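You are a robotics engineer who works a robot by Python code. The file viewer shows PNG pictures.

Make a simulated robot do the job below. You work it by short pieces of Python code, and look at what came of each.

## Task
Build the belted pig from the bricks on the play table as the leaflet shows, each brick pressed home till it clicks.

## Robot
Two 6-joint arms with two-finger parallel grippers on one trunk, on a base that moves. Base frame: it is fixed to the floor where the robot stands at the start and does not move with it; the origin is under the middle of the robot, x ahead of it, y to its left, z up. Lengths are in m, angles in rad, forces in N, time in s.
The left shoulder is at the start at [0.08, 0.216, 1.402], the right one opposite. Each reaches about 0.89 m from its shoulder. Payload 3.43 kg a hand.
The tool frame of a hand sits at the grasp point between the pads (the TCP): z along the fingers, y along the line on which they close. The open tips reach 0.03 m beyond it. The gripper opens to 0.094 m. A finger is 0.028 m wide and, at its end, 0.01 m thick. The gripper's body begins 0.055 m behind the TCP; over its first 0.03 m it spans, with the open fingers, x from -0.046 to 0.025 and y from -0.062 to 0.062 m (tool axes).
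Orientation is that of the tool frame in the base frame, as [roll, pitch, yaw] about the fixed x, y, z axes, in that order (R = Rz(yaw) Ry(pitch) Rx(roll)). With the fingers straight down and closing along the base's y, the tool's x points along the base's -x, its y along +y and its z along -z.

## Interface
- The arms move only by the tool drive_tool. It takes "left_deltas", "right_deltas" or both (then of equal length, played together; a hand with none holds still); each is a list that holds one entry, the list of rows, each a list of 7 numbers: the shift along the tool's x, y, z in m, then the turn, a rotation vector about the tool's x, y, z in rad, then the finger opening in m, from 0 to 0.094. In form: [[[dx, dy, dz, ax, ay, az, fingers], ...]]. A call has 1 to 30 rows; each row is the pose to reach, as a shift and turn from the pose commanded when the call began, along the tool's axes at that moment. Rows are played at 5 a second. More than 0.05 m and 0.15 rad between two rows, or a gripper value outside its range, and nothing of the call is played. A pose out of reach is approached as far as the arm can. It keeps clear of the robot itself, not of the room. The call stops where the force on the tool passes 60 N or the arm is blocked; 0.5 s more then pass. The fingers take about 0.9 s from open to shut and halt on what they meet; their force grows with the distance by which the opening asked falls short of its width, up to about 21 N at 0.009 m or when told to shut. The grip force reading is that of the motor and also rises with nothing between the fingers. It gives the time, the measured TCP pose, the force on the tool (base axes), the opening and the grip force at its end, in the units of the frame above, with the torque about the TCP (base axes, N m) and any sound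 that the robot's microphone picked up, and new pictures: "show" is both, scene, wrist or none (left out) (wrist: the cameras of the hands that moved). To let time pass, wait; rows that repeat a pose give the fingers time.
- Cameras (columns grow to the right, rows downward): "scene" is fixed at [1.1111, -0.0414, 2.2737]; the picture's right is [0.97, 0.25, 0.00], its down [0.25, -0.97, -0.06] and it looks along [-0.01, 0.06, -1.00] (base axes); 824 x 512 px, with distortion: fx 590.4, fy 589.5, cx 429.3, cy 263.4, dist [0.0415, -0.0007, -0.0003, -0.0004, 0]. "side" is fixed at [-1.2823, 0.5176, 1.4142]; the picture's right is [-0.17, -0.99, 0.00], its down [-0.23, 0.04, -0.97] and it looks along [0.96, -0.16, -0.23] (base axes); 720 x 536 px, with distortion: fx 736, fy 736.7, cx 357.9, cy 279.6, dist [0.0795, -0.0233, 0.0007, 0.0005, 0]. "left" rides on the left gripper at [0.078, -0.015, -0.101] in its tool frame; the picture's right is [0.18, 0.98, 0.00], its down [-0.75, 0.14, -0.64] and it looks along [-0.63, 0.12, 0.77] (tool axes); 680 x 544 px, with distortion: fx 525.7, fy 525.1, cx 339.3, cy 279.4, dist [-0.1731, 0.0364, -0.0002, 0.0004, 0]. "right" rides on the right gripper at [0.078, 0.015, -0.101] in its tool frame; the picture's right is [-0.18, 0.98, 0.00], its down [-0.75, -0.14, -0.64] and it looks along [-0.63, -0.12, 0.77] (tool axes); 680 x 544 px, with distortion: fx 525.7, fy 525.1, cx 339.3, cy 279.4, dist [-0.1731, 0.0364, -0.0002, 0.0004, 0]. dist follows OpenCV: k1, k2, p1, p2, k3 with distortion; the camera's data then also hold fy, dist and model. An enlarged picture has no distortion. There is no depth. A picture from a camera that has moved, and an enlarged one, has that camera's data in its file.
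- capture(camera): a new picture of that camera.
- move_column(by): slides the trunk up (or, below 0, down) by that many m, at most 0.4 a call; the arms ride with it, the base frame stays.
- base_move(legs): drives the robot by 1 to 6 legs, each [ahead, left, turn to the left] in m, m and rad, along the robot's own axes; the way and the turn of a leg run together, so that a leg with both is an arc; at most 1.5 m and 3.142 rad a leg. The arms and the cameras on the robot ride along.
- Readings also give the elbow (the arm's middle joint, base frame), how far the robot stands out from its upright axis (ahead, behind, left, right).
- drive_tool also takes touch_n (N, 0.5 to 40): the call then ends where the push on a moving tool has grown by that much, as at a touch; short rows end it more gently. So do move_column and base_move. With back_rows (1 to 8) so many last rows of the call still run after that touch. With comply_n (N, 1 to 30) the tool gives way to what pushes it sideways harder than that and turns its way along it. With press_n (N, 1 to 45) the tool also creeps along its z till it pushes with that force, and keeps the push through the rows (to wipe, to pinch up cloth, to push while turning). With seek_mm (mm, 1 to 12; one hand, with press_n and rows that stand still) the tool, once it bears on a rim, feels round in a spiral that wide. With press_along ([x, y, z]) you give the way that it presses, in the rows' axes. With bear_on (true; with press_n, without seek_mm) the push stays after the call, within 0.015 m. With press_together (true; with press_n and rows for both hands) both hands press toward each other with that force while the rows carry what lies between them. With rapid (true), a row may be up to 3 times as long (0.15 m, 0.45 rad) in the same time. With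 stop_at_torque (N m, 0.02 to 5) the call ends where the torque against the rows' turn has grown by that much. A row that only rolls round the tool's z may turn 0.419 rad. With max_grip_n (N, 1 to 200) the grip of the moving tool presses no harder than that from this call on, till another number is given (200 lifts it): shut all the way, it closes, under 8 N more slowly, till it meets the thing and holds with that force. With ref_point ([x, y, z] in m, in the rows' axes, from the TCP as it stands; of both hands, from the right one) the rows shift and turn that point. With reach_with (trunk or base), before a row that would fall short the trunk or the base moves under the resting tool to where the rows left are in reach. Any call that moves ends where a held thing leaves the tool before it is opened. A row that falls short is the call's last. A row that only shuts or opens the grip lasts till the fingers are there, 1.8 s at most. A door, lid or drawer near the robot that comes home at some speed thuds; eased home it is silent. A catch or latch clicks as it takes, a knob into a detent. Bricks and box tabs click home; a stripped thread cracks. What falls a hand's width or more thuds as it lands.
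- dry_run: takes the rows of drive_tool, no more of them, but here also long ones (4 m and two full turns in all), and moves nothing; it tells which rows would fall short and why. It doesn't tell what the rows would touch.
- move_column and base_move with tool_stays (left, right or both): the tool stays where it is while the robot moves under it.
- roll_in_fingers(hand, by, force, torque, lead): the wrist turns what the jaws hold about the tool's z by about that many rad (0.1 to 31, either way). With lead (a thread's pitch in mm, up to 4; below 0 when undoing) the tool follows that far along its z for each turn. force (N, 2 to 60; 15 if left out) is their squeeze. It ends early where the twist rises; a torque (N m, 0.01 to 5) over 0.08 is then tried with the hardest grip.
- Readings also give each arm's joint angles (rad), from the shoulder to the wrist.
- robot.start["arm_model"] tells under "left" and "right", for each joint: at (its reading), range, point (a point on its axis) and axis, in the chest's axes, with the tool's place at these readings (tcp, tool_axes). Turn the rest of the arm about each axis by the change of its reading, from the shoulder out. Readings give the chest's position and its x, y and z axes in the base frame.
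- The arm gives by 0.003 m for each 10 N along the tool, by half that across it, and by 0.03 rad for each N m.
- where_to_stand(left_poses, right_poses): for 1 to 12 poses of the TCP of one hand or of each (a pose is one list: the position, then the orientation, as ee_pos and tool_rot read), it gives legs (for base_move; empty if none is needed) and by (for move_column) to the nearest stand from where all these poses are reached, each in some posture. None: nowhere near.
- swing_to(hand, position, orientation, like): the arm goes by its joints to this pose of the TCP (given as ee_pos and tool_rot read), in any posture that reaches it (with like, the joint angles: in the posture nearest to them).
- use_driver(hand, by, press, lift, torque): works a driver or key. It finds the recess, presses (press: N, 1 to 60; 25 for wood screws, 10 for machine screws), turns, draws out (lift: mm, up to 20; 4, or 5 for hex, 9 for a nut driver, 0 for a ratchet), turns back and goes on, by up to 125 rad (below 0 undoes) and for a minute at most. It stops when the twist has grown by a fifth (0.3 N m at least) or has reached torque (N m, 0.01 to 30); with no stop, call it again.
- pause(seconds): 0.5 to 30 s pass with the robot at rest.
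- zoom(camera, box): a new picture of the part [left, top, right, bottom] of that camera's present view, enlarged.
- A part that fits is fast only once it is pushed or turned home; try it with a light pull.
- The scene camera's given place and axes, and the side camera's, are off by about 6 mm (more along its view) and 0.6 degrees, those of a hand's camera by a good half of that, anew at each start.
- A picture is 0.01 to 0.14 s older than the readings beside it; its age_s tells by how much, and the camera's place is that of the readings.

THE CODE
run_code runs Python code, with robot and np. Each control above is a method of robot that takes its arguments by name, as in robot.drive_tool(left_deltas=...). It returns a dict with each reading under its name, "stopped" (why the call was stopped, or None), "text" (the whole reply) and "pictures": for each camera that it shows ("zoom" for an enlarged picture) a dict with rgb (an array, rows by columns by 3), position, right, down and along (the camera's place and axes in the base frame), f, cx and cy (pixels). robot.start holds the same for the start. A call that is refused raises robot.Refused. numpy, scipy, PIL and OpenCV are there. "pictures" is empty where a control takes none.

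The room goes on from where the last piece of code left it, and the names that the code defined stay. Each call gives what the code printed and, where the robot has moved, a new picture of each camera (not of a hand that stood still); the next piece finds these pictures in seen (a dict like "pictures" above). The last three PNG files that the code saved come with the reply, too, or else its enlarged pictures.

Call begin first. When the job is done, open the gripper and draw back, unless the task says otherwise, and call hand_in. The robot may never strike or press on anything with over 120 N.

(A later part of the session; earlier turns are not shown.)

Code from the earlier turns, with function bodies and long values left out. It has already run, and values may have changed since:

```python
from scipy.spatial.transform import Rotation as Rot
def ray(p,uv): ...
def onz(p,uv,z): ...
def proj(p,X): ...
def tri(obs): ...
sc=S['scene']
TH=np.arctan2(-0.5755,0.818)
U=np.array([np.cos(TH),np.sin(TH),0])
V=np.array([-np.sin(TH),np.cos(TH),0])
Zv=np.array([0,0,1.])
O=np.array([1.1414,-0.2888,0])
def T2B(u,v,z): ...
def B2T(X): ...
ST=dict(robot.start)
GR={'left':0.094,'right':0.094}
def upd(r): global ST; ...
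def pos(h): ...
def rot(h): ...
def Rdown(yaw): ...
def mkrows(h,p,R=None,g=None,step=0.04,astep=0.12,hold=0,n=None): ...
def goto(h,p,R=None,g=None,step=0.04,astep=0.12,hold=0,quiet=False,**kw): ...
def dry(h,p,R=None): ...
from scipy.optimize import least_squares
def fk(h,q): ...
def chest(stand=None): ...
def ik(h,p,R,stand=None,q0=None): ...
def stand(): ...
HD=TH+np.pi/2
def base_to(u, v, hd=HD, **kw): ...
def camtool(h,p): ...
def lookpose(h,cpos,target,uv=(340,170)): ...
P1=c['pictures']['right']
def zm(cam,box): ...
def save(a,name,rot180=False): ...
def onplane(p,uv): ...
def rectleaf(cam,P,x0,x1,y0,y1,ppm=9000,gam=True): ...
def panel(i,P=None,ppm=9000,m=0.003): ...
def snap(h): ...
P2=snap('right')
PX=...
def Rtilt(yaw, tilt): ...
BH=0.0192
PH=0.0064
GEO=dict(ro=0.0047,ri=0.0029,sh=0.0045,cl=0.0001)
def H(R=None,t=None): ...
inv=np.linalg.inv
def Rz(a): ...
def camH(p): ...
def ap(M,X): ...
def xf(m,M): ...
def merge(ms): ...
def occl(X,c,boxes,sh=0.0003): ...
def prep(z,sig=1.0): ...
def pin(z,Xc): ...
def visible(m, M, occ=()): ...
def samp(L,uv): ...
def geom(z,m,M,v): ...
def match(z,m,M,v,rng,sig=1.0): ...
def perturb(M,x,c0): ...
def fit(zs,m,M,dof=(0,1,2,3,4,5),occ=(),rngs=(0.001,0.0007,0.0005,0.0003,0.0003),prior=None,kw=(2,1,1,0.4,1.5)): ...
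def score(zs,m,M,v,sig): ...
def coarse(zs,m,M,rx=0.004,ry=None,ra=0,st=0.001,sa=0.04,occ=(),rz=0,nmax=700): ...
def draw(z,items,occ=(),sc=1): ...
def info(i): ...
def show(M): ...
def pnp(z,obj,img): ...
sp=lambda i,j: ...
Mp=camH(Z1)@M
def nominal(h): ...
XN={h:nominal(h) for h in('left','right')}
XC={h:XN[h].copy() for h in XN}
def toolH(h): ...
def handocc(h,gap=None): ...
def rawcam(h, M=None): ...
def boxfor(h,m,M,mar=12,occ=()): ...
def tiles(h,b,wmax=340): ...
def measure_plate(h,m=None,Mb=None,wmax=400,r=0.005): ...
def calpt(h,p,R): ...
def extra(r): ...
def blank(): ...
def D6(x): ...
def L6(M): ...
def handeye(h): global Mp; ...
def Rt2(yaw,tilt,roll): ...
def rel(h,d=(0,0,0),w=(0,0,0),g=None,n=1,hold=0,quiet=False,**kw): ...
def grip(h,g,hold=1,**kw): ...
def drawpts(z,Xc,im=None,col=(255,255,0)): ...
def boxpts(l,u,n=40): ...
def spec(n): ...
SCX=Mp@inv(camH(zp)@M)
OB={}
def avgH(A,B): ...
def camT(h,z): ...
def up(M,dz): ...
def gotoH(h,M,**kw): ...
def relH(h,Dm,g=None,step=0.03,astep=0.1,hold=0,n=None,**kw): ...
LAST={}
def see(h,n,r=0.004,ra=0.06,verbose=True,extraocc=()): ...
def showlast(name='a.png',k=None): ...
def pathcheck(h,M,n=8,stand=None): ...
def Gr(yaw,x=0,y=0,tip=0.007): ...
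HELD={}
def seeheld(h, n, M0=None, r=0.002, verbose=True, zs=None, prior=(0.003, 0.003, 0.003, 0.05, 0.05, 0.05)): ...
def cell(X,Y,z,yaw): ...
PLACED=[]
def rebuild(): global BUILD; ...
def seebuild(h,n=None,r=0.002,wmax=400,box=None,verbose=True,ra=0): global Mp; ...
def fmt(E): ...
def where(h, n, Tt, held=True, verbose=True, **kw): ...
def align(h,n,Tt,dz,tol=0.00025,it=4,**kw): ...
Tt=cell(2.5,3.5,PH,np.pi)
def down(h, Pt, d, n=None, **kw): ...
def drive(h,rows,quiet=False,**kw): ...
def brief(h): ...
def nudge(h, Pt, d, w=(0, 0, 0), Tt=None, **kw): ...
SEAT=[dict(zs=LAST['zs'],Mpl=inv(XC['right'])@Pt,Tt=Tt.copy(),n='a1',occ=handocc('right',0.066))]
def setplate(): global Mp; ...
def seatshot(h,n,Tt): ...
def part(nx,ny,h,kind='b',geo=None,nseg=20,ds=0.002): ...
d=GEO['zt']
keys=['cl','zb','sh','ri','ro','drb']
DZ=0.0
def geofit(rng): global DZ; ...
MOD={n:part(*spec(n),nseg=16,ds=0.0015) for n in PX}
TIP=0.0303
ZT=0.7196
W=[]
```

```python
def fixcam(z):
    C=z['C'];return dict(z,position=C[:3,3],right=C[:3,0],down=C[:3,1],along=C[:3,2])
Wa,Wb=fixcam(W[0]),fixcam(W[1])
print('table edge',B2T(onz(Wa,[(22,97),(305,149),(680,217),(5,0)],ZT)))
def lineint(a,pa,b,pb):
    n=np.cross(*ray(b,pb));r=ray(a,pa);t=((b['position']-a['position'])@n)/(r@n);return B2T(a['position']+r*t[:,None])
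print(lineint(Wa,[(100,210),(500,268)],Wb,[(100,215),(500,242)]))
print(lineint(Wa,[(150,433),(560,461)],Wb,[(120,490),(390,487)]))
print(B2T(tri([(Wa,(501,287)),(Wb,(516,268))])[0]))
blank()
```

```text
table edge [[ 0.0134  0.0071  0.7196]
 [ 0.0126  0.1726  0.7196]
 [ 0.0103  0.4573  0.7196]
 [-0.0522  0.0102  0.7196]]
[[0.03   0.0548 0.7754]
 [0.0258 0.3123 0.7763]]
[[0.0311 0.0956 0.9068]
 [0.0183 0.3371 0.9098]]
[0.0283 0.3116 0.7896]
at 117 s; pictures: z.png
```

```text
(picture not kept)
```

```python
def corr(p,h=None):
    C=SCX@camH(p) if h is None else camH(p)@inv(XN[h])@XC[h]
    return dict(p,position=C[:3,3],right=C[:3,0],down=C[:3,1],along=C[:3,2])
scC=corr(sc);P1c=corr(P1,'right');P2c=corr(P2,'right')
LF={}
for n,o in dict(bl=[(scC,(390.3,163.3)),(P1c,(527,5))],br=[(scC,(498.5,279)),(P1c,(103,48))],tl=[(scC,(433,93)),(P1c,(531,321))],tr=[(scC,(563,229)),(P2c,(297,291))]).items():
    X,e=tri(o);LF[n]=X;print(n,B2T(X),np.round(e,4))
def leafH():
    ex=LF['br']-LF['bl']+LF['tr']-LF['tl'];ex[2]=0;ex/=np.linalg.norm(ex);c=(LF['bl']+LF['br'])/2
    return H(np.stack([ex,np.cross(Zv,ex),Zv],1),[c[0],c[1],ZT])
LEAF=leafH();print(show(LEAF),[np.round(ap(inv(LEAF),LF[k][None])[0],4) for k in LF])
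def boxsurf(l,u,d=0.008):
    g=[np.linspace(l[k],u[k],max(2,int(np.ceil((u[k]-l[k])/d))+1)) for k in range(3)]
    X=np.stack(np.meshgrid(*g,indexing='ij'),-1).reshape(-1,3);s=((X==np.array(l))|(X==np.array(u))).any(1);return X[s]
def handpts(h,gap):
    g=gap/2;s=1 if h=='right' else -1;out={}
    out['finger']=(np.vstack([boxsurf([-.014,g,0.008],[.014,g+.010,.030],0.003),boxsurf([-.014,-g-.010,0.008],[.014,-g,.030],0.003),boxsurf([-.015,g,-.055],[.015,g+.017,.008]),boxsurf([-.015,-g-.017,-.055],[.015,-g,.008])]),0)
    out['body']=(np.vstack([boxsurf([-.046,-.062,-.085],[.025,.062,-.055]),boxsurf([-.048,-.058,-.125],[.028,.058,-.085])]),0)
    out['cam']=(np.array([[0.085,0.015*s,-0.107],[0.065,0.01*s,-0.125],[0.05,0.01*s,-0.14]]),0.022)
    out['flange']=(np.array([[0,0,z] for z in(-.135,-.15,-.165,-.18)]),0.04)
    out['wrist']=(np.array([[0,0,-.205]]),0.047)
    return out
def sdbox(X,B,l,u):
    x=ap(inv(B),X);q=np.maximum(np.array(l)-x,x-np.array(u));return np.linalg.norm(np.maximum(q,0),axis=1)+np.minimum(q.max(1),0)
TF=H(np.stack([U,V,Zv],1),O)
def leafboxes(L=None):
    L=LEAF if L is None else L
    return [('leaflet',L@H(Rot.from_euler('x',-np.radians(30)).as_matrix()),[-.212,-0.001,0],[.212,0.005,0.302]),('leafstand',L,[-.16,0.07,0],[.16,0.15,0.11]),('leaffoot',L,[-.205,0,0],[.205,0.18,0.004])]
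LOOSE=set(OB)-{'a1'}
def world(skip=()):
    w=[('wallR',TF,[0.023,-2,0],[1,2,3]),('wallB',TF,[-3,0.668,0],[1,2,3]),('table',TF,[-2.5,0.008,0.68],[0.012,0.665,ZT]),('frames',TF,[-2,0.1,0.7],[-1.09,0.66,1.15])]+leafboxes()
    for n in LOOSE:
        if n not in skip:
            nx,ny,hh,k=spec(n);w.append((n,OB[n],[-nx*.008,-ny*.008,0],[nx*.008,ny*.008,hh+.004]))
    w.append(('plate',Mp,[-.096,-.064,0],[.096,.064,PH+.004]))
    for n,M in PLACED:
        if n not in skip:
            nx,ny,hh,k=spec(n);w.append(('pig-'+n,Mp@M,[-nx*.008+.0002,-ny*.008+.0002,0],[nx*.008-.0002,ny*.008-.0002,hh]));w.append(('pigstuds-'+n,Mp@M,[-nx*.008+.0033,-ny*.008+.0033,0],[nx*.008-.0033,ny*.008-.0033,hh+.004]))
    return w
def clear(h,T,gap=None,stand=None,q0=None,skip=(),top=4,held=None,w=None):
    gap=GR[h] if gap is None else gap
    q,e,P=ik(h,T[:3,3],T[:3,:3],stand,q0);res=[]
    parts={k:(ap(T,X),r) for k,(X,r) in handpts(h,gap).items()}
    seg=lambda a,b,n:np.linspace(a,b,n)
    parts['forearm']=(np.vstack([seg(P[3],P[4],6),seg(P[4],P[5],16)]),0.046);parts['upper']=(seg(P[1],P[3],16),0.058)
    if held is not None:
        nx,ny,hh,k=spec(held[0]);parts['held']=(ap(T@held[1],boxsurf([-nx*.008,-ny*.008,0],[nx*.008,ny*.008,hh],0.004)),0)
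    for nm,B,l,u in (world(skip) if w is None else w):
        res.append(min((round(float((sdbox(X,B,l,u).min()-r)*1e3),1),k,nm) for k,(X,r) in parts.items()))
    res.sort();return e,q,res[:top]
def pathclear(h,T,gap=None,n=None,T0=None,**kw):
    T0=toolH(h) if T0 is None else T0;x=L6(inv(T0)@T);q=ST[h+'_joint angles'];worst={};em=0
    n=n or max(2,int(max(np.linalg.norm(x[:3])/0.02,np.linalg.norm(x[3:])/0.15))+1)
    for i in range(1,n+1):
        e,q,res=clear(h,T0@D6(x*i/n),gap,q0=q,top=3,**kw);em=max(em,e)
        for d,k,nm in res:
            if d<worst.get(nm,(1e9,))[0]:worst[nm]=(d,k,nm)
    return round(em,4),sorted(worst.values())[:3],q
def Gr(yaw,x=0,y=0,tip=0.007,tilt=0,roll=0):
    R=Rt2(yaw,tilt,roll);return H(R,np.array([x,y,tip])-R[:,2]*TIP)
G=Gr(-np.pi/2,tip=0.0105,tilt=0.3)
st=stand();st[3]=1.33
print(show(OB['a2']@G),clear('right',OB['a2']@G,0.05,stand=st,skip=['a2']))
```

```text
bl [-0.4957  0.3516  0.7249] [0.0002 0.0002]
br [-0.0756  0.3683  0.7237] [0.0002 0.0002]
tl [-0.4988  0.4992  0.9866] [0.0024 0.0024]
tr [-0.0799  0.5187  0.9858] [0.0002 0.0002]
T[-285.67  359.97  719.6 ] rpy[0.   0.   2.47] [array([-0.2102,  0.0007,  0.0053]), array([ 0.2102, -0.0007,  0.0041]), array([-0.2069,  0.1483,  0.267 ]), array([0.2124, 0.1497, 0.2662])]
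T[-50.45 201.12 758.82] rpy[-180.     17.19 -158.1 ] (np.float64(2.1657145169070485e-12), array([ 0.6273,  0.3662,  0.    ,  1.1618, -0.1668, -1.277 ,  0.5957]), [(6.4, 'finger', 'table'), (14.4, 'finger', 'p6'), (16.2, 'finger', 'white'), (24.6, 'body', 'wallR')])
at 117 s; pictures: none, as the robot has not moved
```

```python
def leafboxes(L=None):
    L=LEAF if L is None else L
    return [('leaflet',L@H(Rot.from_euler('x',-np.radians(29.6)).as_matrix(),[0,0,0.005]),[-.212,-0.001,0],[.212,0.007,0.303]),('leafstand',L,[-.16,0.07,0],[.16,0.15,0.11]),('leaffoot',L,[-.205,0,0],[.205,0.18,0.004])]
def col(z):
    d=z-ST['chest position'][2]
    if abs(d)>0.004: r=upd(robot.move_column(by=float(d)));print('column',ST['chest position'][2],r['stopped'],extra(r))
def safe(h,T,g=None,mn=3,skip=(),held=None,quiet=True,**kw):
    gap=max(ST[h+'_finger_gap'],g or 0)
    e,w,q=pathclear(h,T,gap,skip=skip,held=held)
    if e>0.0015 or w[0][0]<mn: raise RuntimeError(f'unsafe {e} {w} {q}')
    if not quiet: print('clear',w)
    return gotoH(h,T,g=g,quiet=quiet,**kw)
def hover(h,n,G,gap,dz=0.04,zsafe=None):
    Tg=up(OB[n]@G,dz)
    if zsafe is not None:
        T0=toolH(h)
        if T0[2,3]<zsafe-0.005: safe(h,up(T0,zsafe-T0[2,3]),mn=-5)
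        safe(h,up(Tg,max(0,zsafe-Tg[2,3])),g=gap)
    safe(h,Tg,g=gap,hold=1)
    Mo,i=see(h,n);return Mo,i
def take(h,n,G,gap,Mo,lift=0.04,tol=0.0007,**kw):
    e,w,q=pathclear(h,OB[n]@G,gap,skip=[n]);print('clear',e,w)
    assert e<0.0015 and w[0][0]>-0.5
    r=relH(h,Mo@up(G,0.003),g=gap,hold=1,touch_n=4,quiet=True);assert not r['stopped']
    Mo,i=see(h,n,r=0.002,verbose=False)
    r=relH(h,Mo@G,n=3,hold=2,touch_n=4,quiet=True)
    for k in range(2):
        Mo,i=see(h,n,r=0.002,verbose=False);x=L6(Mo@G);print('  grasp err',fmt(Mo@G),i['inl'])
        if np.abs(x[:3]).max()<tol or k==1:break
        rel(h,x[:3]*0.6,hold=2,quiet=True)
    grip(h,0.0,hold=2,**kw);HELD[h]=Mo;LOOSE.discard(n)
    if lift:
        rel(h,rot(h).T@[0,0,lift],n=max(2,int(lift/0.01)),hold=1,quiet=True);seeheld(h,n)
safe('right',H(Rtilt(TH+np.radians(22),0.3),T2B(-0.15,0.17,0.86)),g=0.05)
col(1.33)
Mo,i=hover('right','a2',G,0.05);showlast()
```

```text
column 1.3304 None 
see a2 T[-42.1  203.82 720.13] rpy[  0.     0.   111.74] {'n': 475, 'inl': 0.88, 'rms': 0.058}
at 121 s; pictures: scene, right, left, side, a.png
```

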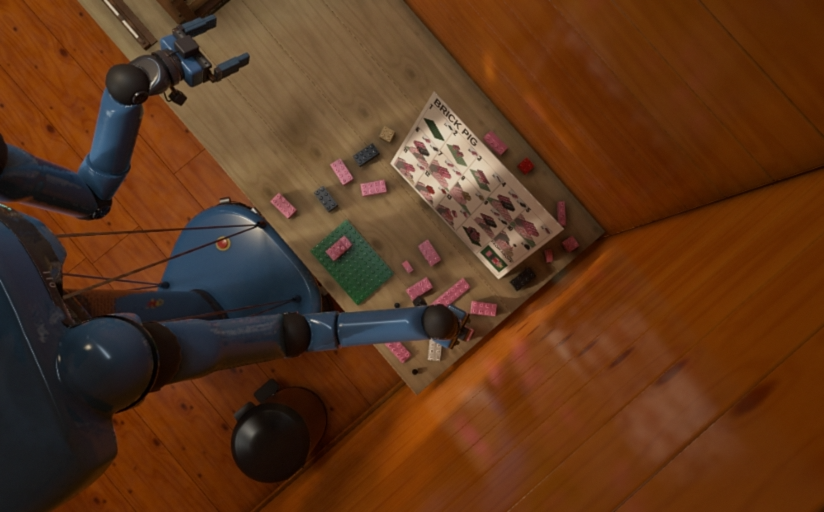

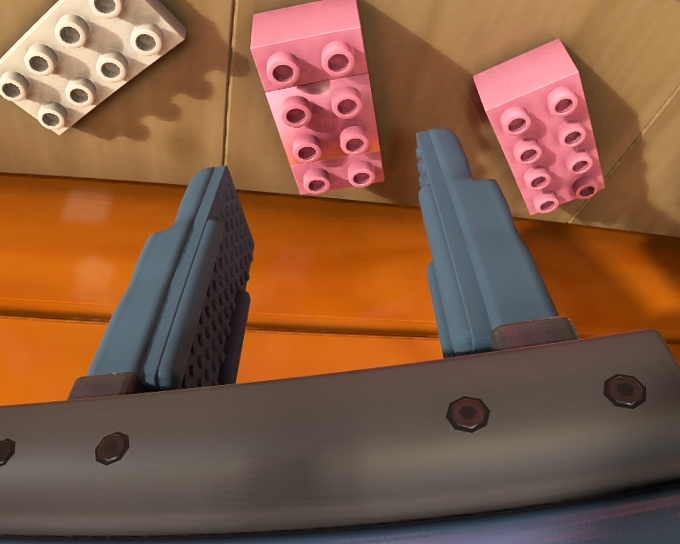

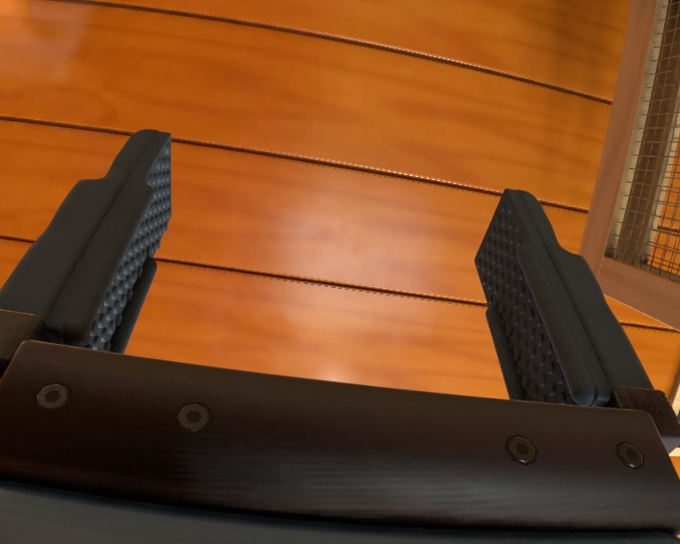

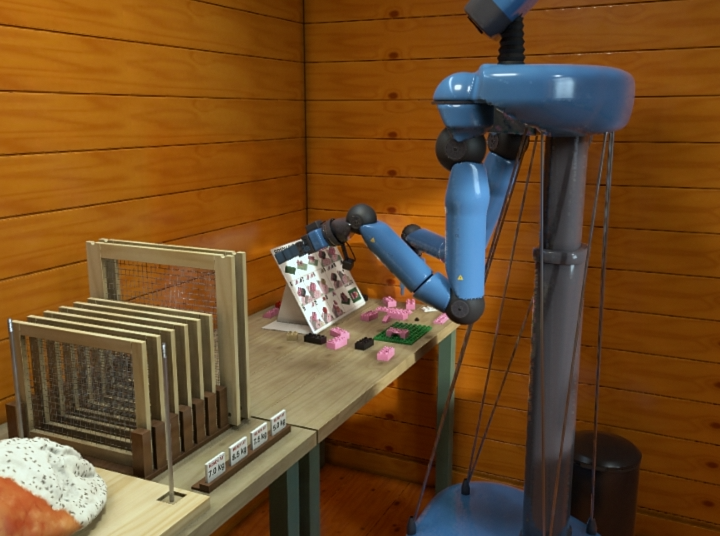

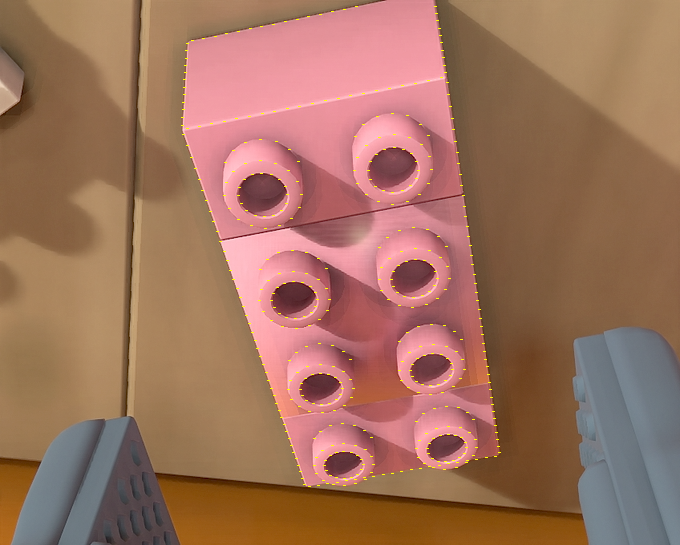

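```python
take('right','a2',G,0.05,Mo);showlast()
```

```text
clear 0.0 [(6.6, 'finger', 'table'), (14.9, 'finger', 'p6'), (15.8, 'finger', 'white')]
  grasp err d(mm)[-0.23  0.46  0.06] rot(deg)[ 0.19 -0.22  0.19] 0.89
right T[-50.9 200.6 759.3] F[ 0.   0.1 -0.1] M[ 0.02  0.01 -0.04] gap 0.0311 gf 20.8 | 
held a2 tip in part [-0.22  0.46 10.55] tool z in part [  0.13 -16.77] look yaw -89.82 {'n': 484, 'inl': 0.85, 'rms': 0.066}
at 127 s; pictures: scene, right, side, a.png
```

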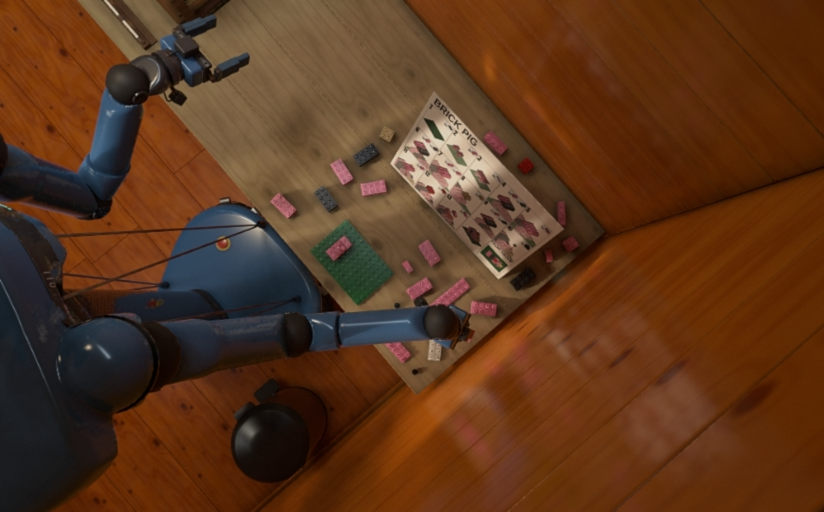

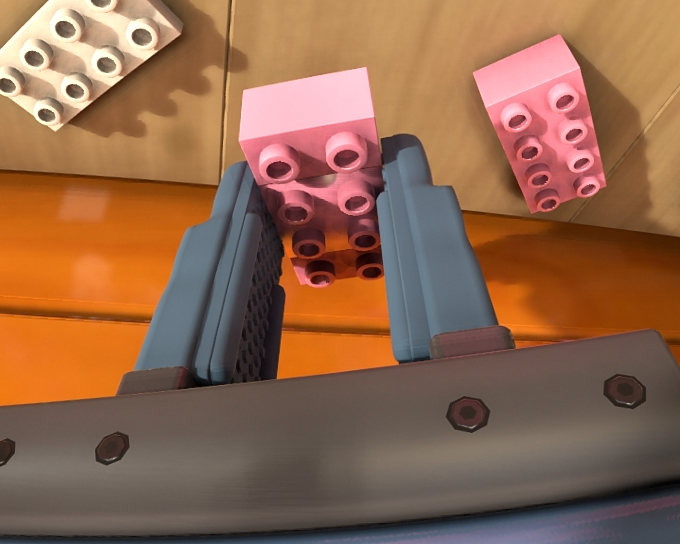

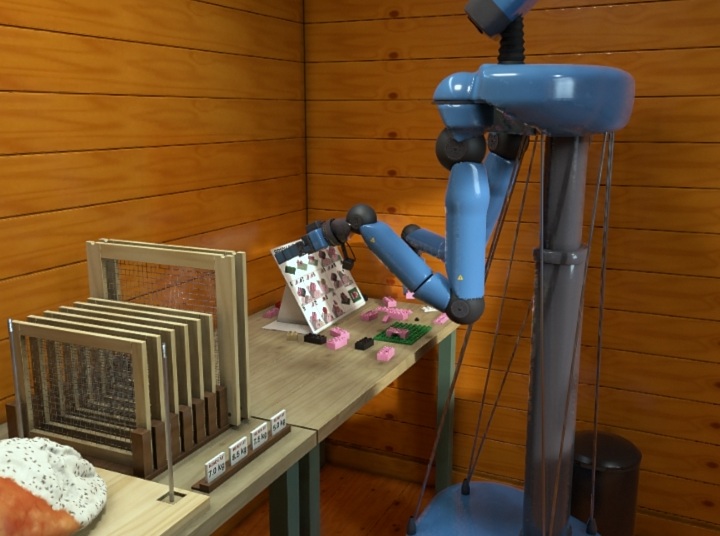

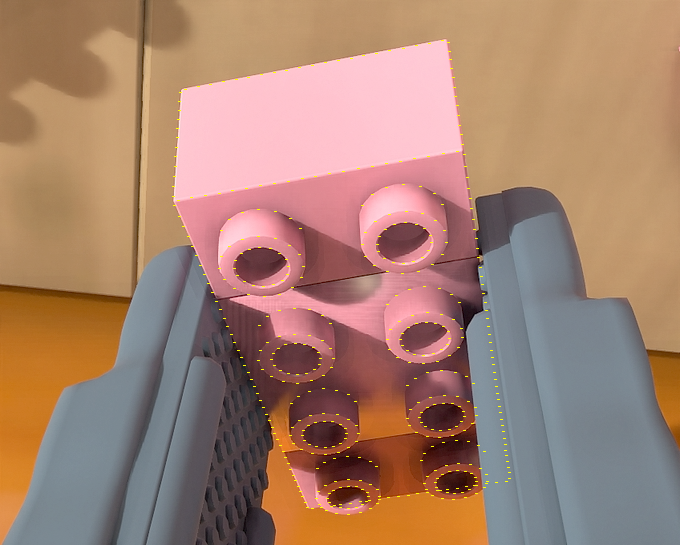

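```python
def approach(h,Pt,Tt,dz,pre,E,rotgain=1.0,uph=0.003):
    # rows: out to 'pre' and up, across, then straight down to dz above the seat
    x=L6(E);w=-x[3:]*rotgain
    if rotgain<1: 
        w=-x[3:].copy();w[:2]=np.where(np.abs(w[:2])<0.009,0,w[:2]*0.6);w[2]=0 if abs(w[2])<0.0025 else w[2]*0.8
    Rr=Rot.from_rotvec(Pt[:3,:3]@w).as_matrix();c=HELD[h][:3,3];d=np.array([-x[0],-x[1],dz-x[2]]);rows=[]
    hi=max(uph,-d[2])
    for o in ([pre[0],pre[1],hi],[pre[0],pre[1],hi],[0,0,hi],[0,0,hi],[0,0,hi/2],[0,0,0],[0,0,0],[0,0,0]):
        rows.append([float(v) for v in L6(H(Rr,c-Rr@c+Pt[:3,:3]@(d+np.array(o))))]+[GR[h]])
    return drive(h,rows,quiet=True)
def align(h,n,Tt,dz=0.0055,pre=(0.0015,0.0015),tol=0.0002,it=5,**kw):
    Pt,E=where(h,n,Tt,**kw);setplate()
    for k in range(it):
        approach(h,Pt,Tt,dz,pre,E,rotgain=1.0 if k==0 else 0.5)
        Pt,E=where(h,n,Tt,held=False,r=0.001,**kw);x=L6(E)
        if np.abs(x[:2]).max()<tol and abs(x[5])<0.005 and np.abs(x[3:5]).max()<0.012: return Pt,E,True
    return Pt,E,False
Tt=cell(6.5,3.5,PH,np.pi)
Tg=Mp@up(Tt,0.012)@inv(HELD['right'])
safe('right',up(toolH('right'),0.02)@H(None,[0.04,0,0]))
safe('right',up(Tg,0.05),held=('a2',HELD['right']));safe('right',Tg,held=('a2',HELD['right']),hold=1)
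Pt,E,ok=align('right','a2',Tt);print(ok);blank()
```

```text
err d(mm)[ 0.96 -0.45 10.03] rot(deg)[-0.37 -0.23 -0.2 ] | plate T[-359.73  103.21  719.65] rpy[-0.05 -0.07  0.77] 0.89 | held 0.85
  err d(mm)[-0.72  1.25  6.98] rot(deg)[-0.05  0.15 -0.19] | plate T[-360.74  103.51  718.85] rpy[-0.04  0.04  0.75] 0.88 | held None
  err d(mm)[-0.53 -0.65  5.75] rot(deg)[-0.05  0.13  0.31] | plate T[-360.05  103.04  719.81] rpy[-0.   -0.01  0.79] 0.89 | held None
  err d(mm)[-0.05 -0.2   3.97] rot(deg)[-0.07  0.15 -0.04] | plate T[-359.48  103.82  719.56] rpy[ 0.   -0.01  0.73] 0.89 | held None
  err d(mm)[-0.46 -0.84  6.89] rot(deg)[-0.07  0.15 -0.06] | plate T[-360.56  104.38  720.06] rpy[ 0.02 -0.02  0.67] 0.89 | held None
  err d(mm)[0.23 0.63 5.52] rot(deg)[-0.06  0.14 -0.05] | plate T[-359.6   104.13  719.64] rpy[0.03 0.01 0.68] 0.89 | held None
False
at 140 s; pictures: scene, right, side, z.png
```

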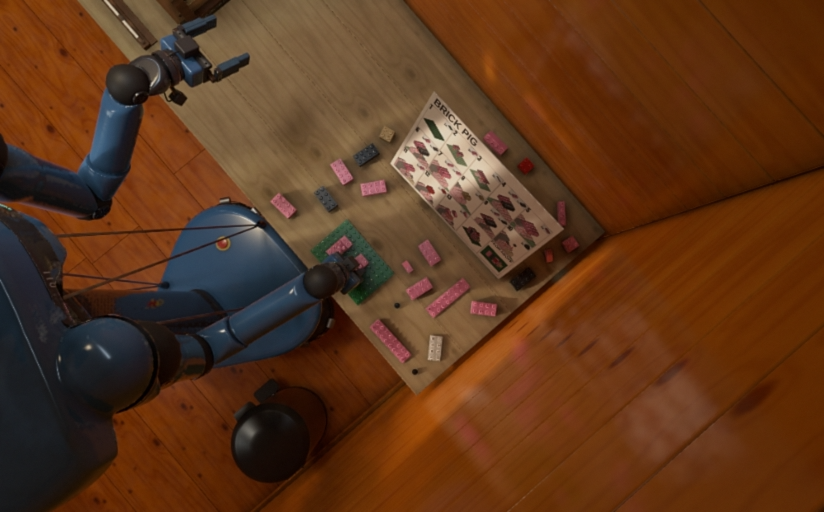

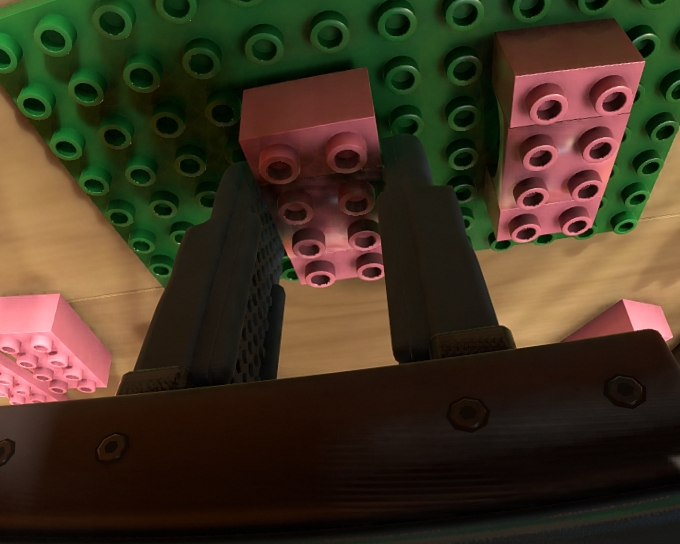

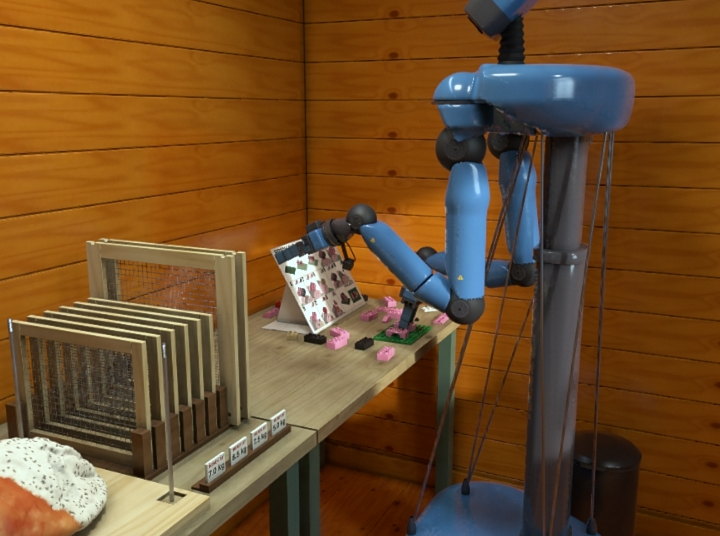

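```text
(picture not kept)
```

```python
nudge('right',Pt,[0,0,0.004],quiet=True)
def E_(): 
    global Pt,E
    Pt,E=where('right','a2',Tt,held=False,r=0.001,verbose=False,wmax=700);return L6(E)[:3]*1e3
e0=E_();print(e0)
for d in [(0,0,0),(0,0,0),(.2,0,0),(.2,0,0),(.2,0,0),(.2,0,0),(-.2,0,0),(-.2,0,0),(-.2,0,0),(-.2,0,0),(0,.2,0),(0,.2,0),(0,.2,0),(0,.2,0),(0,-.2,0),(0,-.2,0),(0,-.2,0),(0,-.2,0),(0,0,-.5),(0,0,-.5),(0,0,-.5),(0,0,-.5)]:
    t=ST['clock'];nudge('right',Pt,np.array(d)*1e-3,quiet=True);e=E_();print(d,np.round(e-e0,2),np.round(e,2),round(ST['clock']-t,1),ST['right_joint angles'],ST['chest position'][2]);e0=e
blank()
```

```text
[0.2002 0.7708 8.3982]
(0, 0, 0) [ 0.03  0.07 -0.02] [0.23 0.84 8.38] 0.7 [0.18, -0.293, 0.0, 1.974, 0.059, -1.391, -0.192] 1.3304
(0, 0, 0) [-0.01 -0.06 -0.02] [0.21 0.78 8.36] 0.7 [0.18, -0.293, 0.0, 1.974, 0.059, -1.391, -0.192] 1.3304
(0.2, 0, 0) [-0.    0.06  0.71] [0.21 0.84 9.07] 0.7 [0.18, -0.293, 0.0, 1.976, 0.059, -1.393, -0.192] 1.3304
(0.2, 0, 0) [0.01 0.06 0.02] [0.22 0.91 9.08] 0.7 [0.18, -0.293, 0.0, 1.976, 0.059, -1.393, -0.192] 1.3304
(0.2, 0, 0) [ 0.79 -0.65  0.7 ] [1.01 0.26 9.78] 0.7 [0.183, -0.295, 0.0, 1.979, 0.061, -1.395, -0.195] 1.3304
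(0.2, 0, 0) [-0.03  0.06  0.01] [0.98 0.32 9.79] 0.7 [0.183, -0.295, 0.0, 1.979, 0.061, -1.395, -0.195] 1.3304
(-0.2, 0, 0) [0.   0.02 0.01] [0.98 0.34 9.79] 0.7 [0.183, -0.295, 0.0, 1.979, 0.061, -1.395, -0.195] 1.3304
(-0.2, 0, 0) [-0.   -0.02 -0.01] [0.98 0.32 9.79] 0.7 [0.183, -0.295, 0.0, 1.979, 0.061, -1.395, -0.195] 1.3304
(-0.2, 0, 0) [0.01 0.01 0.  ] [0.98 0.33 9.79] 0.7 [0.183, -0.295, 0.0, 1.979, 0.061, -1.395, -0.195] 1.3304
(-0.2, 0, 0) [-0.01 -0.01  0.01] [0.97 0.33 9.8 ] 0.7 [0.183, -0.295, 0.0, 1.979, 0.061, -1.395, -0.195] 1.3304
(0, 0.2, 0) [-0.8   0.84 -0.28] [0.17 1.17 9.51] 0.7 [0.18, -0.291, 0.0, 1.976, 0.059, -1.395, -0.19] 1.3304
(0, 0.2, 0) [ 0.06 -0.09 -0.01] [0.23 1.08 9.51] 0.7 [0.18, -0.293, 0.0, 1.976, 0.059, -1.395, -0.192] 1.3304
(0, 0.2, 0) [ 0.   -0.03 -0.  ] [0.23 1.05 9.5 ] 0.7 [0.18, -0.293, 0.0, 1.976, 0.059, -1.395, -0.192] 1.3304
(0, 0.2, 0) [ 0.43  0.66 -0.42] [0.66 1.71 9.08] 0.7 [0.182, -0.29, 0.0, 1.974, 0.061, -1.393, -0.192] 1.3304
(0, -0.2, 0) [-0.78 -0.91  0.69] [-0.12  0.79  9.77] 0.7 [0.178, -0.293, 0.0, 1.977, 0.059, -1.395, -0.19] 1.3304
(0, -0.2, 0) [ 0.08  0.22 -0.33] [-0.05  1.02  9.44] 0.7 [0.18, -0.293, 0.0, 1.977, 0.059, -1.395, -0.19] 1.3304
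(0, -0.2, 0) [0.01 0.02 0.02] [-0.04  1.04  9.46] 0.7 [0.18, -0.293, 0.0, 1.977, 0.059, -1.395, -0.19] 1.3304
(0, -0.2, 0) [-0.47 -0.44  0.13] [-0.51  0.6   9.59] 0.8 [0.178, -0.293, 0.0, 1.977, 0.059, -1.395, -0.188] 1.3304
(0, 0, -0.5) [0.08 0.17 0.01] [-0.42  0.76  9.59] 0.7 [0.178, -0.293, 0.0, 1.977, 0.059, -1.395, -0.188] 1.3304
(0, 0, -0.5) [-0.    0.08 -0.31] [-0.43  0.84  9.28] 0.7 [0.178, -0.293, 0.0, 1.977, 0.059, -1.393, -0.188] 1.3304
(0, 0, -0.5) [ 0.01  0.19 -2.08] [-0.42  1.03  7.2 ] 0.7 [0.178, -0.293, 0.0, 1.97, 0.059, -1.386, -0.188] 1.3304
(0, 0, -0.5) [-0.    0.05 -0.32] [-0.43  1.07  6.89] 0.7 [0.178, -0.293, 0.0, 1.969, 0.059, -1.386, -0.188] 1.3304
at 156 s; pictures: scene, side, z.png
```

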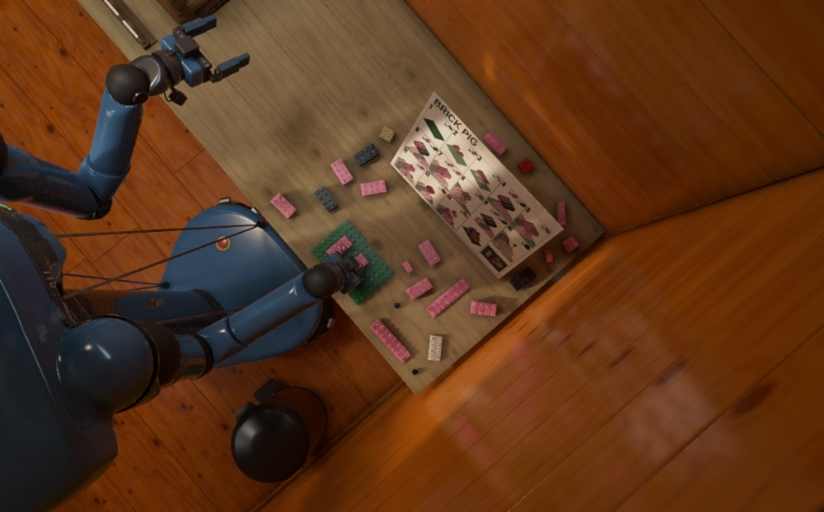

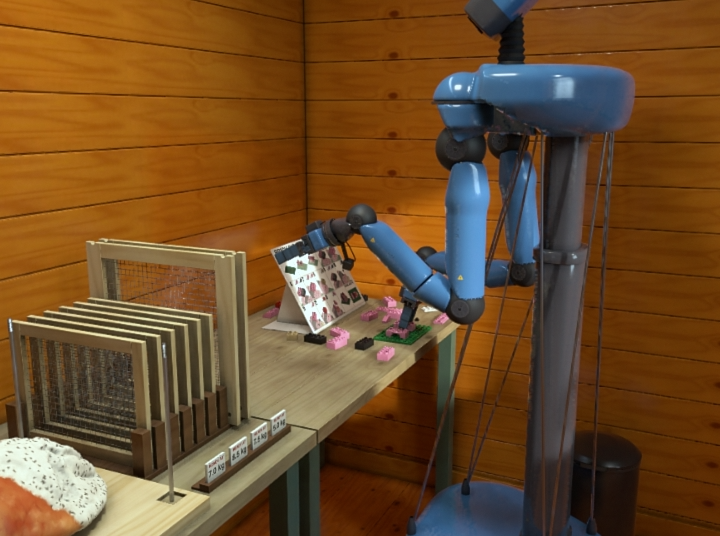

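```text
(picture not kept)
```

```python
def Fz(h): return float(np.array(ST.get(h+'_mean force',ST[h+'_wrist_force']))[2])
def seat(h,n,Tt,tol=0.00045,it=14,zh=0.0052,zin=0.0034,bias=(0,0),**kw):
    global Pt,E
    Pt,E=where(h,n,Tt,**kw);setplate();bias=np.array(bias)
    for k in range(it):
        x=L6(E);lat=np.abs(x[:2]-bias).max()
        if x[2]<zin and lat<0.0008: return True
        w=-x[3:].copy();w[:2]=np.where(np.abs(w[:2])<0.008,0,w[:2]*0.7);w[2]=0 if abs(w[2])<0.004 else w[2]*0.7
        if lat<tol and abs(x[5])<0.008 and x[2]<0.0075 and Fz(h)<1.5:
            r=down(h,Pt,x[2]-0.0022,touch_n=2,quiet=True);mv=True
        else:
            g=1.0 if lat>0.002 else 0.7
            dz=zh-x[2] if (x[2]>zh+0.001 or x[2]<zh-0.0008) else 0
            if x[2]>0.009 and lat>0.001: dz=0.0075-x[2]
            nudge(h,Pt,np.r_[-g*(x[:2]-bias),dz],w,quiet=True);mv=False
        Pt,E=where(h,n,Tt,held=mv,r=0.001,**kw)
    return False
def press(h,n,Tt,fmax=24,step=0.0015,extra_n=4,nmax=14,**kw):
    global Pt,E
    clicked=False;f0=None
    for k in range(nmax):
        r=down(h,Pt,step,n=3)
        Pt,E=where(h,n,Tt,r=0.001,**kw)
        if 'click' in r['text'] and not clicked: clicked=True;f0=Fz(h)
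        elif clicked and Fz(h)>f0+extra_n*0.5: break
        if Fz(h)>fmax: break
    return clicked
def release(h,gap,lift=0.03):
    global Pt
    f=Fz(h)
    if f>1.5: down(h,Pt,-min(0.01,(f-1)*0.00033),n=2,quiet=True)
    grip(h,gap,hold=1,quiet=True)
    if lift: down(h,Pt,-lift,n=4,quiet=True)
def check(h,n,Tt,verbose=True,r=0):
    # pose of a placed (not held) part against its target
    keep=HELD.get(h);HELD[h]=inv(toolH(h))@Mp@Tt
    Pt,i,zs=seebuild(h,n,verbose=False);setplate();M=inv(XC[h])@Pt;occ=handocc(h)+[(M@B,l,u) for B,l,u in BUILD['boxes']]
    z2=tiles(h,boxfor(h,MOD[n],M@Tt,20,occ),330);Mb=M@Tt
    if r>0: Mb,b=coarse(z2,MOD[n],M@up(Tt,0.002),r,rz=0.002,occ=occ)
    rnd=MOD[n]['size'][3]=='r'
    Mb,j=fit(z2,MOD[n],Mb,occ=occ,dof=(0,1,2,3,4) if rnd else range(6),rngs=(0.0015,0.001,0.001,0.0007,0.0005,0.0003,0.0003),prior=(.003,.003,.003,.05,.05,.05));A=inv(M)@Mb;E=H(A[:3,:3]@Tt[:3,:3].T,A[:3,3]-Tt[:3,3])
    LAST.update(zs=z2,items=[(MOD[n],Mb)],occ=occ)
    if verbose:print('check',n,fmt(E),info(j),'| plate',show(Mp),i['inl'])
    return Pt,E
ok=seat('right','a2',Tt);print('in',ok)
if ok: print('click',press('right','a2',Tt))
blank()
```

```text
err d(mm)[-0.4   1.01  6.8 ] rot(deg)[-0.06  0.15 -0.01] | plate T[-359.44  104.74  719.89] rpy[ 0.02 -0.03  0.67] 0.89 | held 0.85
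  err d(mm)[0.42 0.55 4.63] rot(deg)[-0.04  0.14 -0.  ] | plate T[-360.13  105.07  720.16] rpy[0.05 0.02 0.7 ] 0.89 | held None
  err d(mm)[0.35 0.46 4.67] rot(deg)[-0.06  0.14 -0.  ] | plate T[-360.11  105.05  720.21] rpy[0.05 0.02 0.7 ] 0.89 | held None
  err d(mm)[-0.37 -0.23  5.05] rot(deg)[-0.06  0.14 -0.01] | plate T[-359.55  104.02  719.77] rpy[ 0.01 -0.04  0.64] 0.89 | held None
right T[-344.1   94.6  769. ] F[0.5 0.5 0.6] M[-0.04 -0.01 -0.05] gap 0.0311 gf 21.0 | stopped in row 4 (right hand): touch
  err d(mm)[-0.05 -0.17  3.34] rot(deg)[ 0.06  0.12 -0.03] | plate T[-360.4   104.05  719.73] rpy[-0.08  0.    0.6 ] 0.89 | held 0.86
in True
right T[-344.1   94.6  769. ] F[-0.1 -0.2  0.5] M[ 0.05 -0.   -0.04] gap 0.0311 gf 20.9 | 
  err d(mm)[-0.04 -0.18  3.35] rot(deg)[ 0.05  0.11 -0.03] | plate T[-360.33  104.09  719.7 ] rpy[-0.07 -0.03  0.54] 0.89 | held 0.85
right T[-345.3   95.5  770.1] F[ 0.6 -0.6  5.1] M[ 0.06 -0.02 -0.01] gap 0.0311 gf 21.4 | 
  err d(mm)[-0.05 -0.17  3.26] rot(deg)[ 0.07  0.08 -0.03] | plate T[-361.46  104.68  720.55] rpy[-0.06  0.06  0.72] 0.88 | held 0.86
right T[-345.2   95.5  769.7] F[-1.4  0.   9.2] M[ 0.02  0.05 -0.05] gap 0.0311 gf 20.5 | 
  err d(mm)[-0.02 -0.17  2.87] rot(deg)[0.28 0.18 0.01] | plate T[-361.74  105.28  720.91] rpy[-0.  -0.   0.6] 0.88 | held 0.87
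right T[-343.8   95.1  767.2] F[-0.4  1.   8.7] M[0.13 0.06 0.  ] gap 0.0311 gf 20.7 | 
  err d(mm)[-0.03 -0.15  1.49] rot(deg)[ 0.46  0.12 -0.01] | plate T[-360.06  104.41  719.26] rpy[ 0.01 -0.04  0.55] 0.89 | held 0.85
right T[-344.1   95.4  765.6] F[-1.8  0.3  9.6] M[ 0.1   0.06 -0.03] gap 0.0311 gf 20.8 | 
  err d(mm)[-0.02 -0.12  0.35] rot(deg)[ 0.39  0.11 -0.04] | plate T[-360.43  104.47  719.59] rpy[-0.02  0.06  0.65] 0.88 | held 0.87
right T[-344.    95.6  765.5] F[-2.   0.2 12.1] M[-0.03 -0.02 -0.03] gap 0.0311 gf 20.4 | heard: click
  err d(mm)[-0.01 -0.11  0.24] rot(deg)[ 0.22  0.09 -0.04] | plate T[-360.33  104.41  719.53] rpy[-0.03 -0.01  0.62] 0.88 | held 0.86
right T[-344.    95.6  765.5] F[-2.1 -0.5 14.1] M[ 0.   -0.02 -0.03] gap 0.0311 gf 21.1 | 
  err d(mm)[-0.01 -0.11  0.22] rot(deg)[ 0.21  0.05 -0.03] | plate T[-360.24  104.42  719.51] rpy[ 0.01 -0.04  0.66] 0.87 | held 0.86
right T[-344.    95.6  765.5] F[-1.8 -0.3 18.4] M[-0.14 -0.   -0.03] gap 0.0311 gf 20.6 | 
  err d(mm)[-0.  -0.1  0.2] rot(deg)[ 0.21  0.02 -0.04] | plate T[-360.26  104.45  719.52] rpy[ 0.01 -0.03  0.66] 0.87 | held 0.86
click True
at 168 s; pictures: scene, right, side, z.png
```

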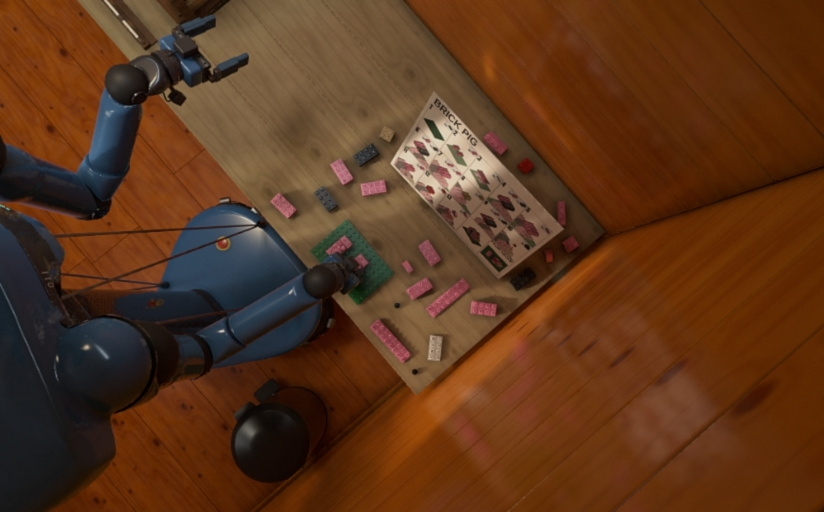

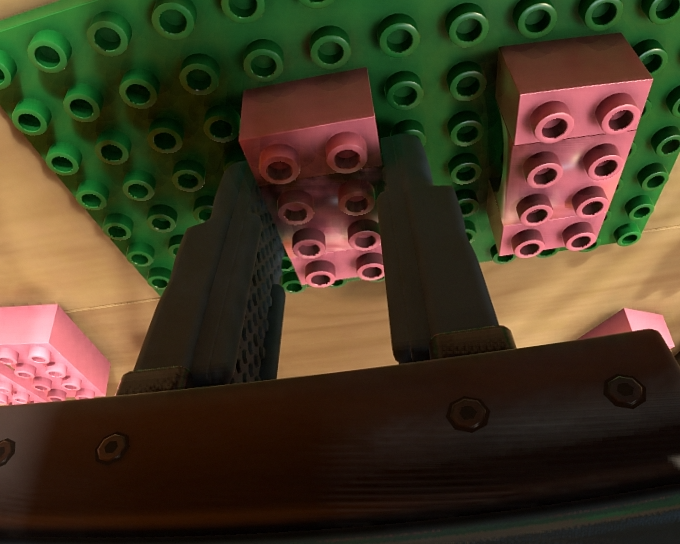

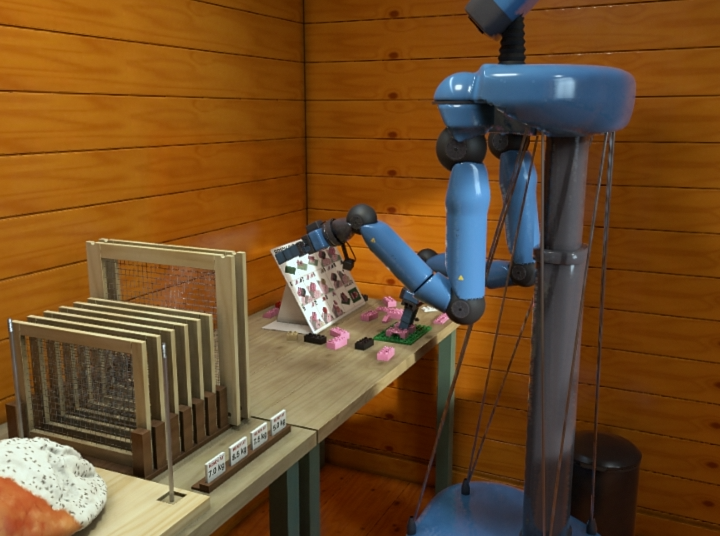

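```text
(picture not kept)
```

```python
release('right',0.046)
check('right','a2',Tt);PLACED.append(('a2',Tt.copy()));rebuild()
ZL0=zm('scene',[380,80,580,290])
# closed fingers, leaning forward, touch the board low at its middle
R=Rtilt(HD+np.radians(2.5),0.9);tip=ap(LEAF,[[0,0.02*np.tan(np.radians(29.6))+0.012-0.03,0.05]])[0]
T=H(R,tip-R[:,2]*TIP)
safe('right',up(toolH('right'),0.03),mn=-2)
safe('right',up(T,0.04)@H(None,[0,0,-0.02]),g=0.002,quiet=False);safe('right',T,quiet=False)
print(clear('right',T))
```

```text
check a2 d(mm)[-0.04 -0.18  0.28] rot(deg)[0.12 0.1  0.  ] {'n': 483, 'inl': 0.94, 'rms': 0.05} | plate T[-359.97  104.41  719.6 ] rpy[0.   0.   0.68] 0.89
clear [(42.1, 'finger', 'pigstuds-a2'), (45.6, 'finger', 'pig-a2'), (46.1, 'finger', 'pigstuds-a1')]
right T[-277.8  315.6  843.6] F[-1.1 -0.  -0.1] M[-0.   -0.03 -0.04] gap 0.0023 gf 0.1 | 
clear [(25.1, 'finger', 'leaflet'), (29.0, 'cam', 's1'), (38.5, 'finger', 'leaffoot')]
right T[-286.3  330.2  786.2] F[ 0.2 -0.8  0.2] M[0.02 0.04 0.02] gap 0.0023 gf 0.1 | 
(np.float64(1.9522261290493626e-09), array([ 0.2802,  0.1198,  0.    ,  1.3809,  0.4082, -0.667 , -0.5299]), [(25.1, 'finger', 'leaflet'), (29.0, 'cam', 's1'), (38.5, 'finger', 'leaffoot'), (39.2, 'finger', 'table')])
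at 175 s; pictures: scene, right, side, 456_zoom.png, 457_zoom.png, 458_zoom.png
```

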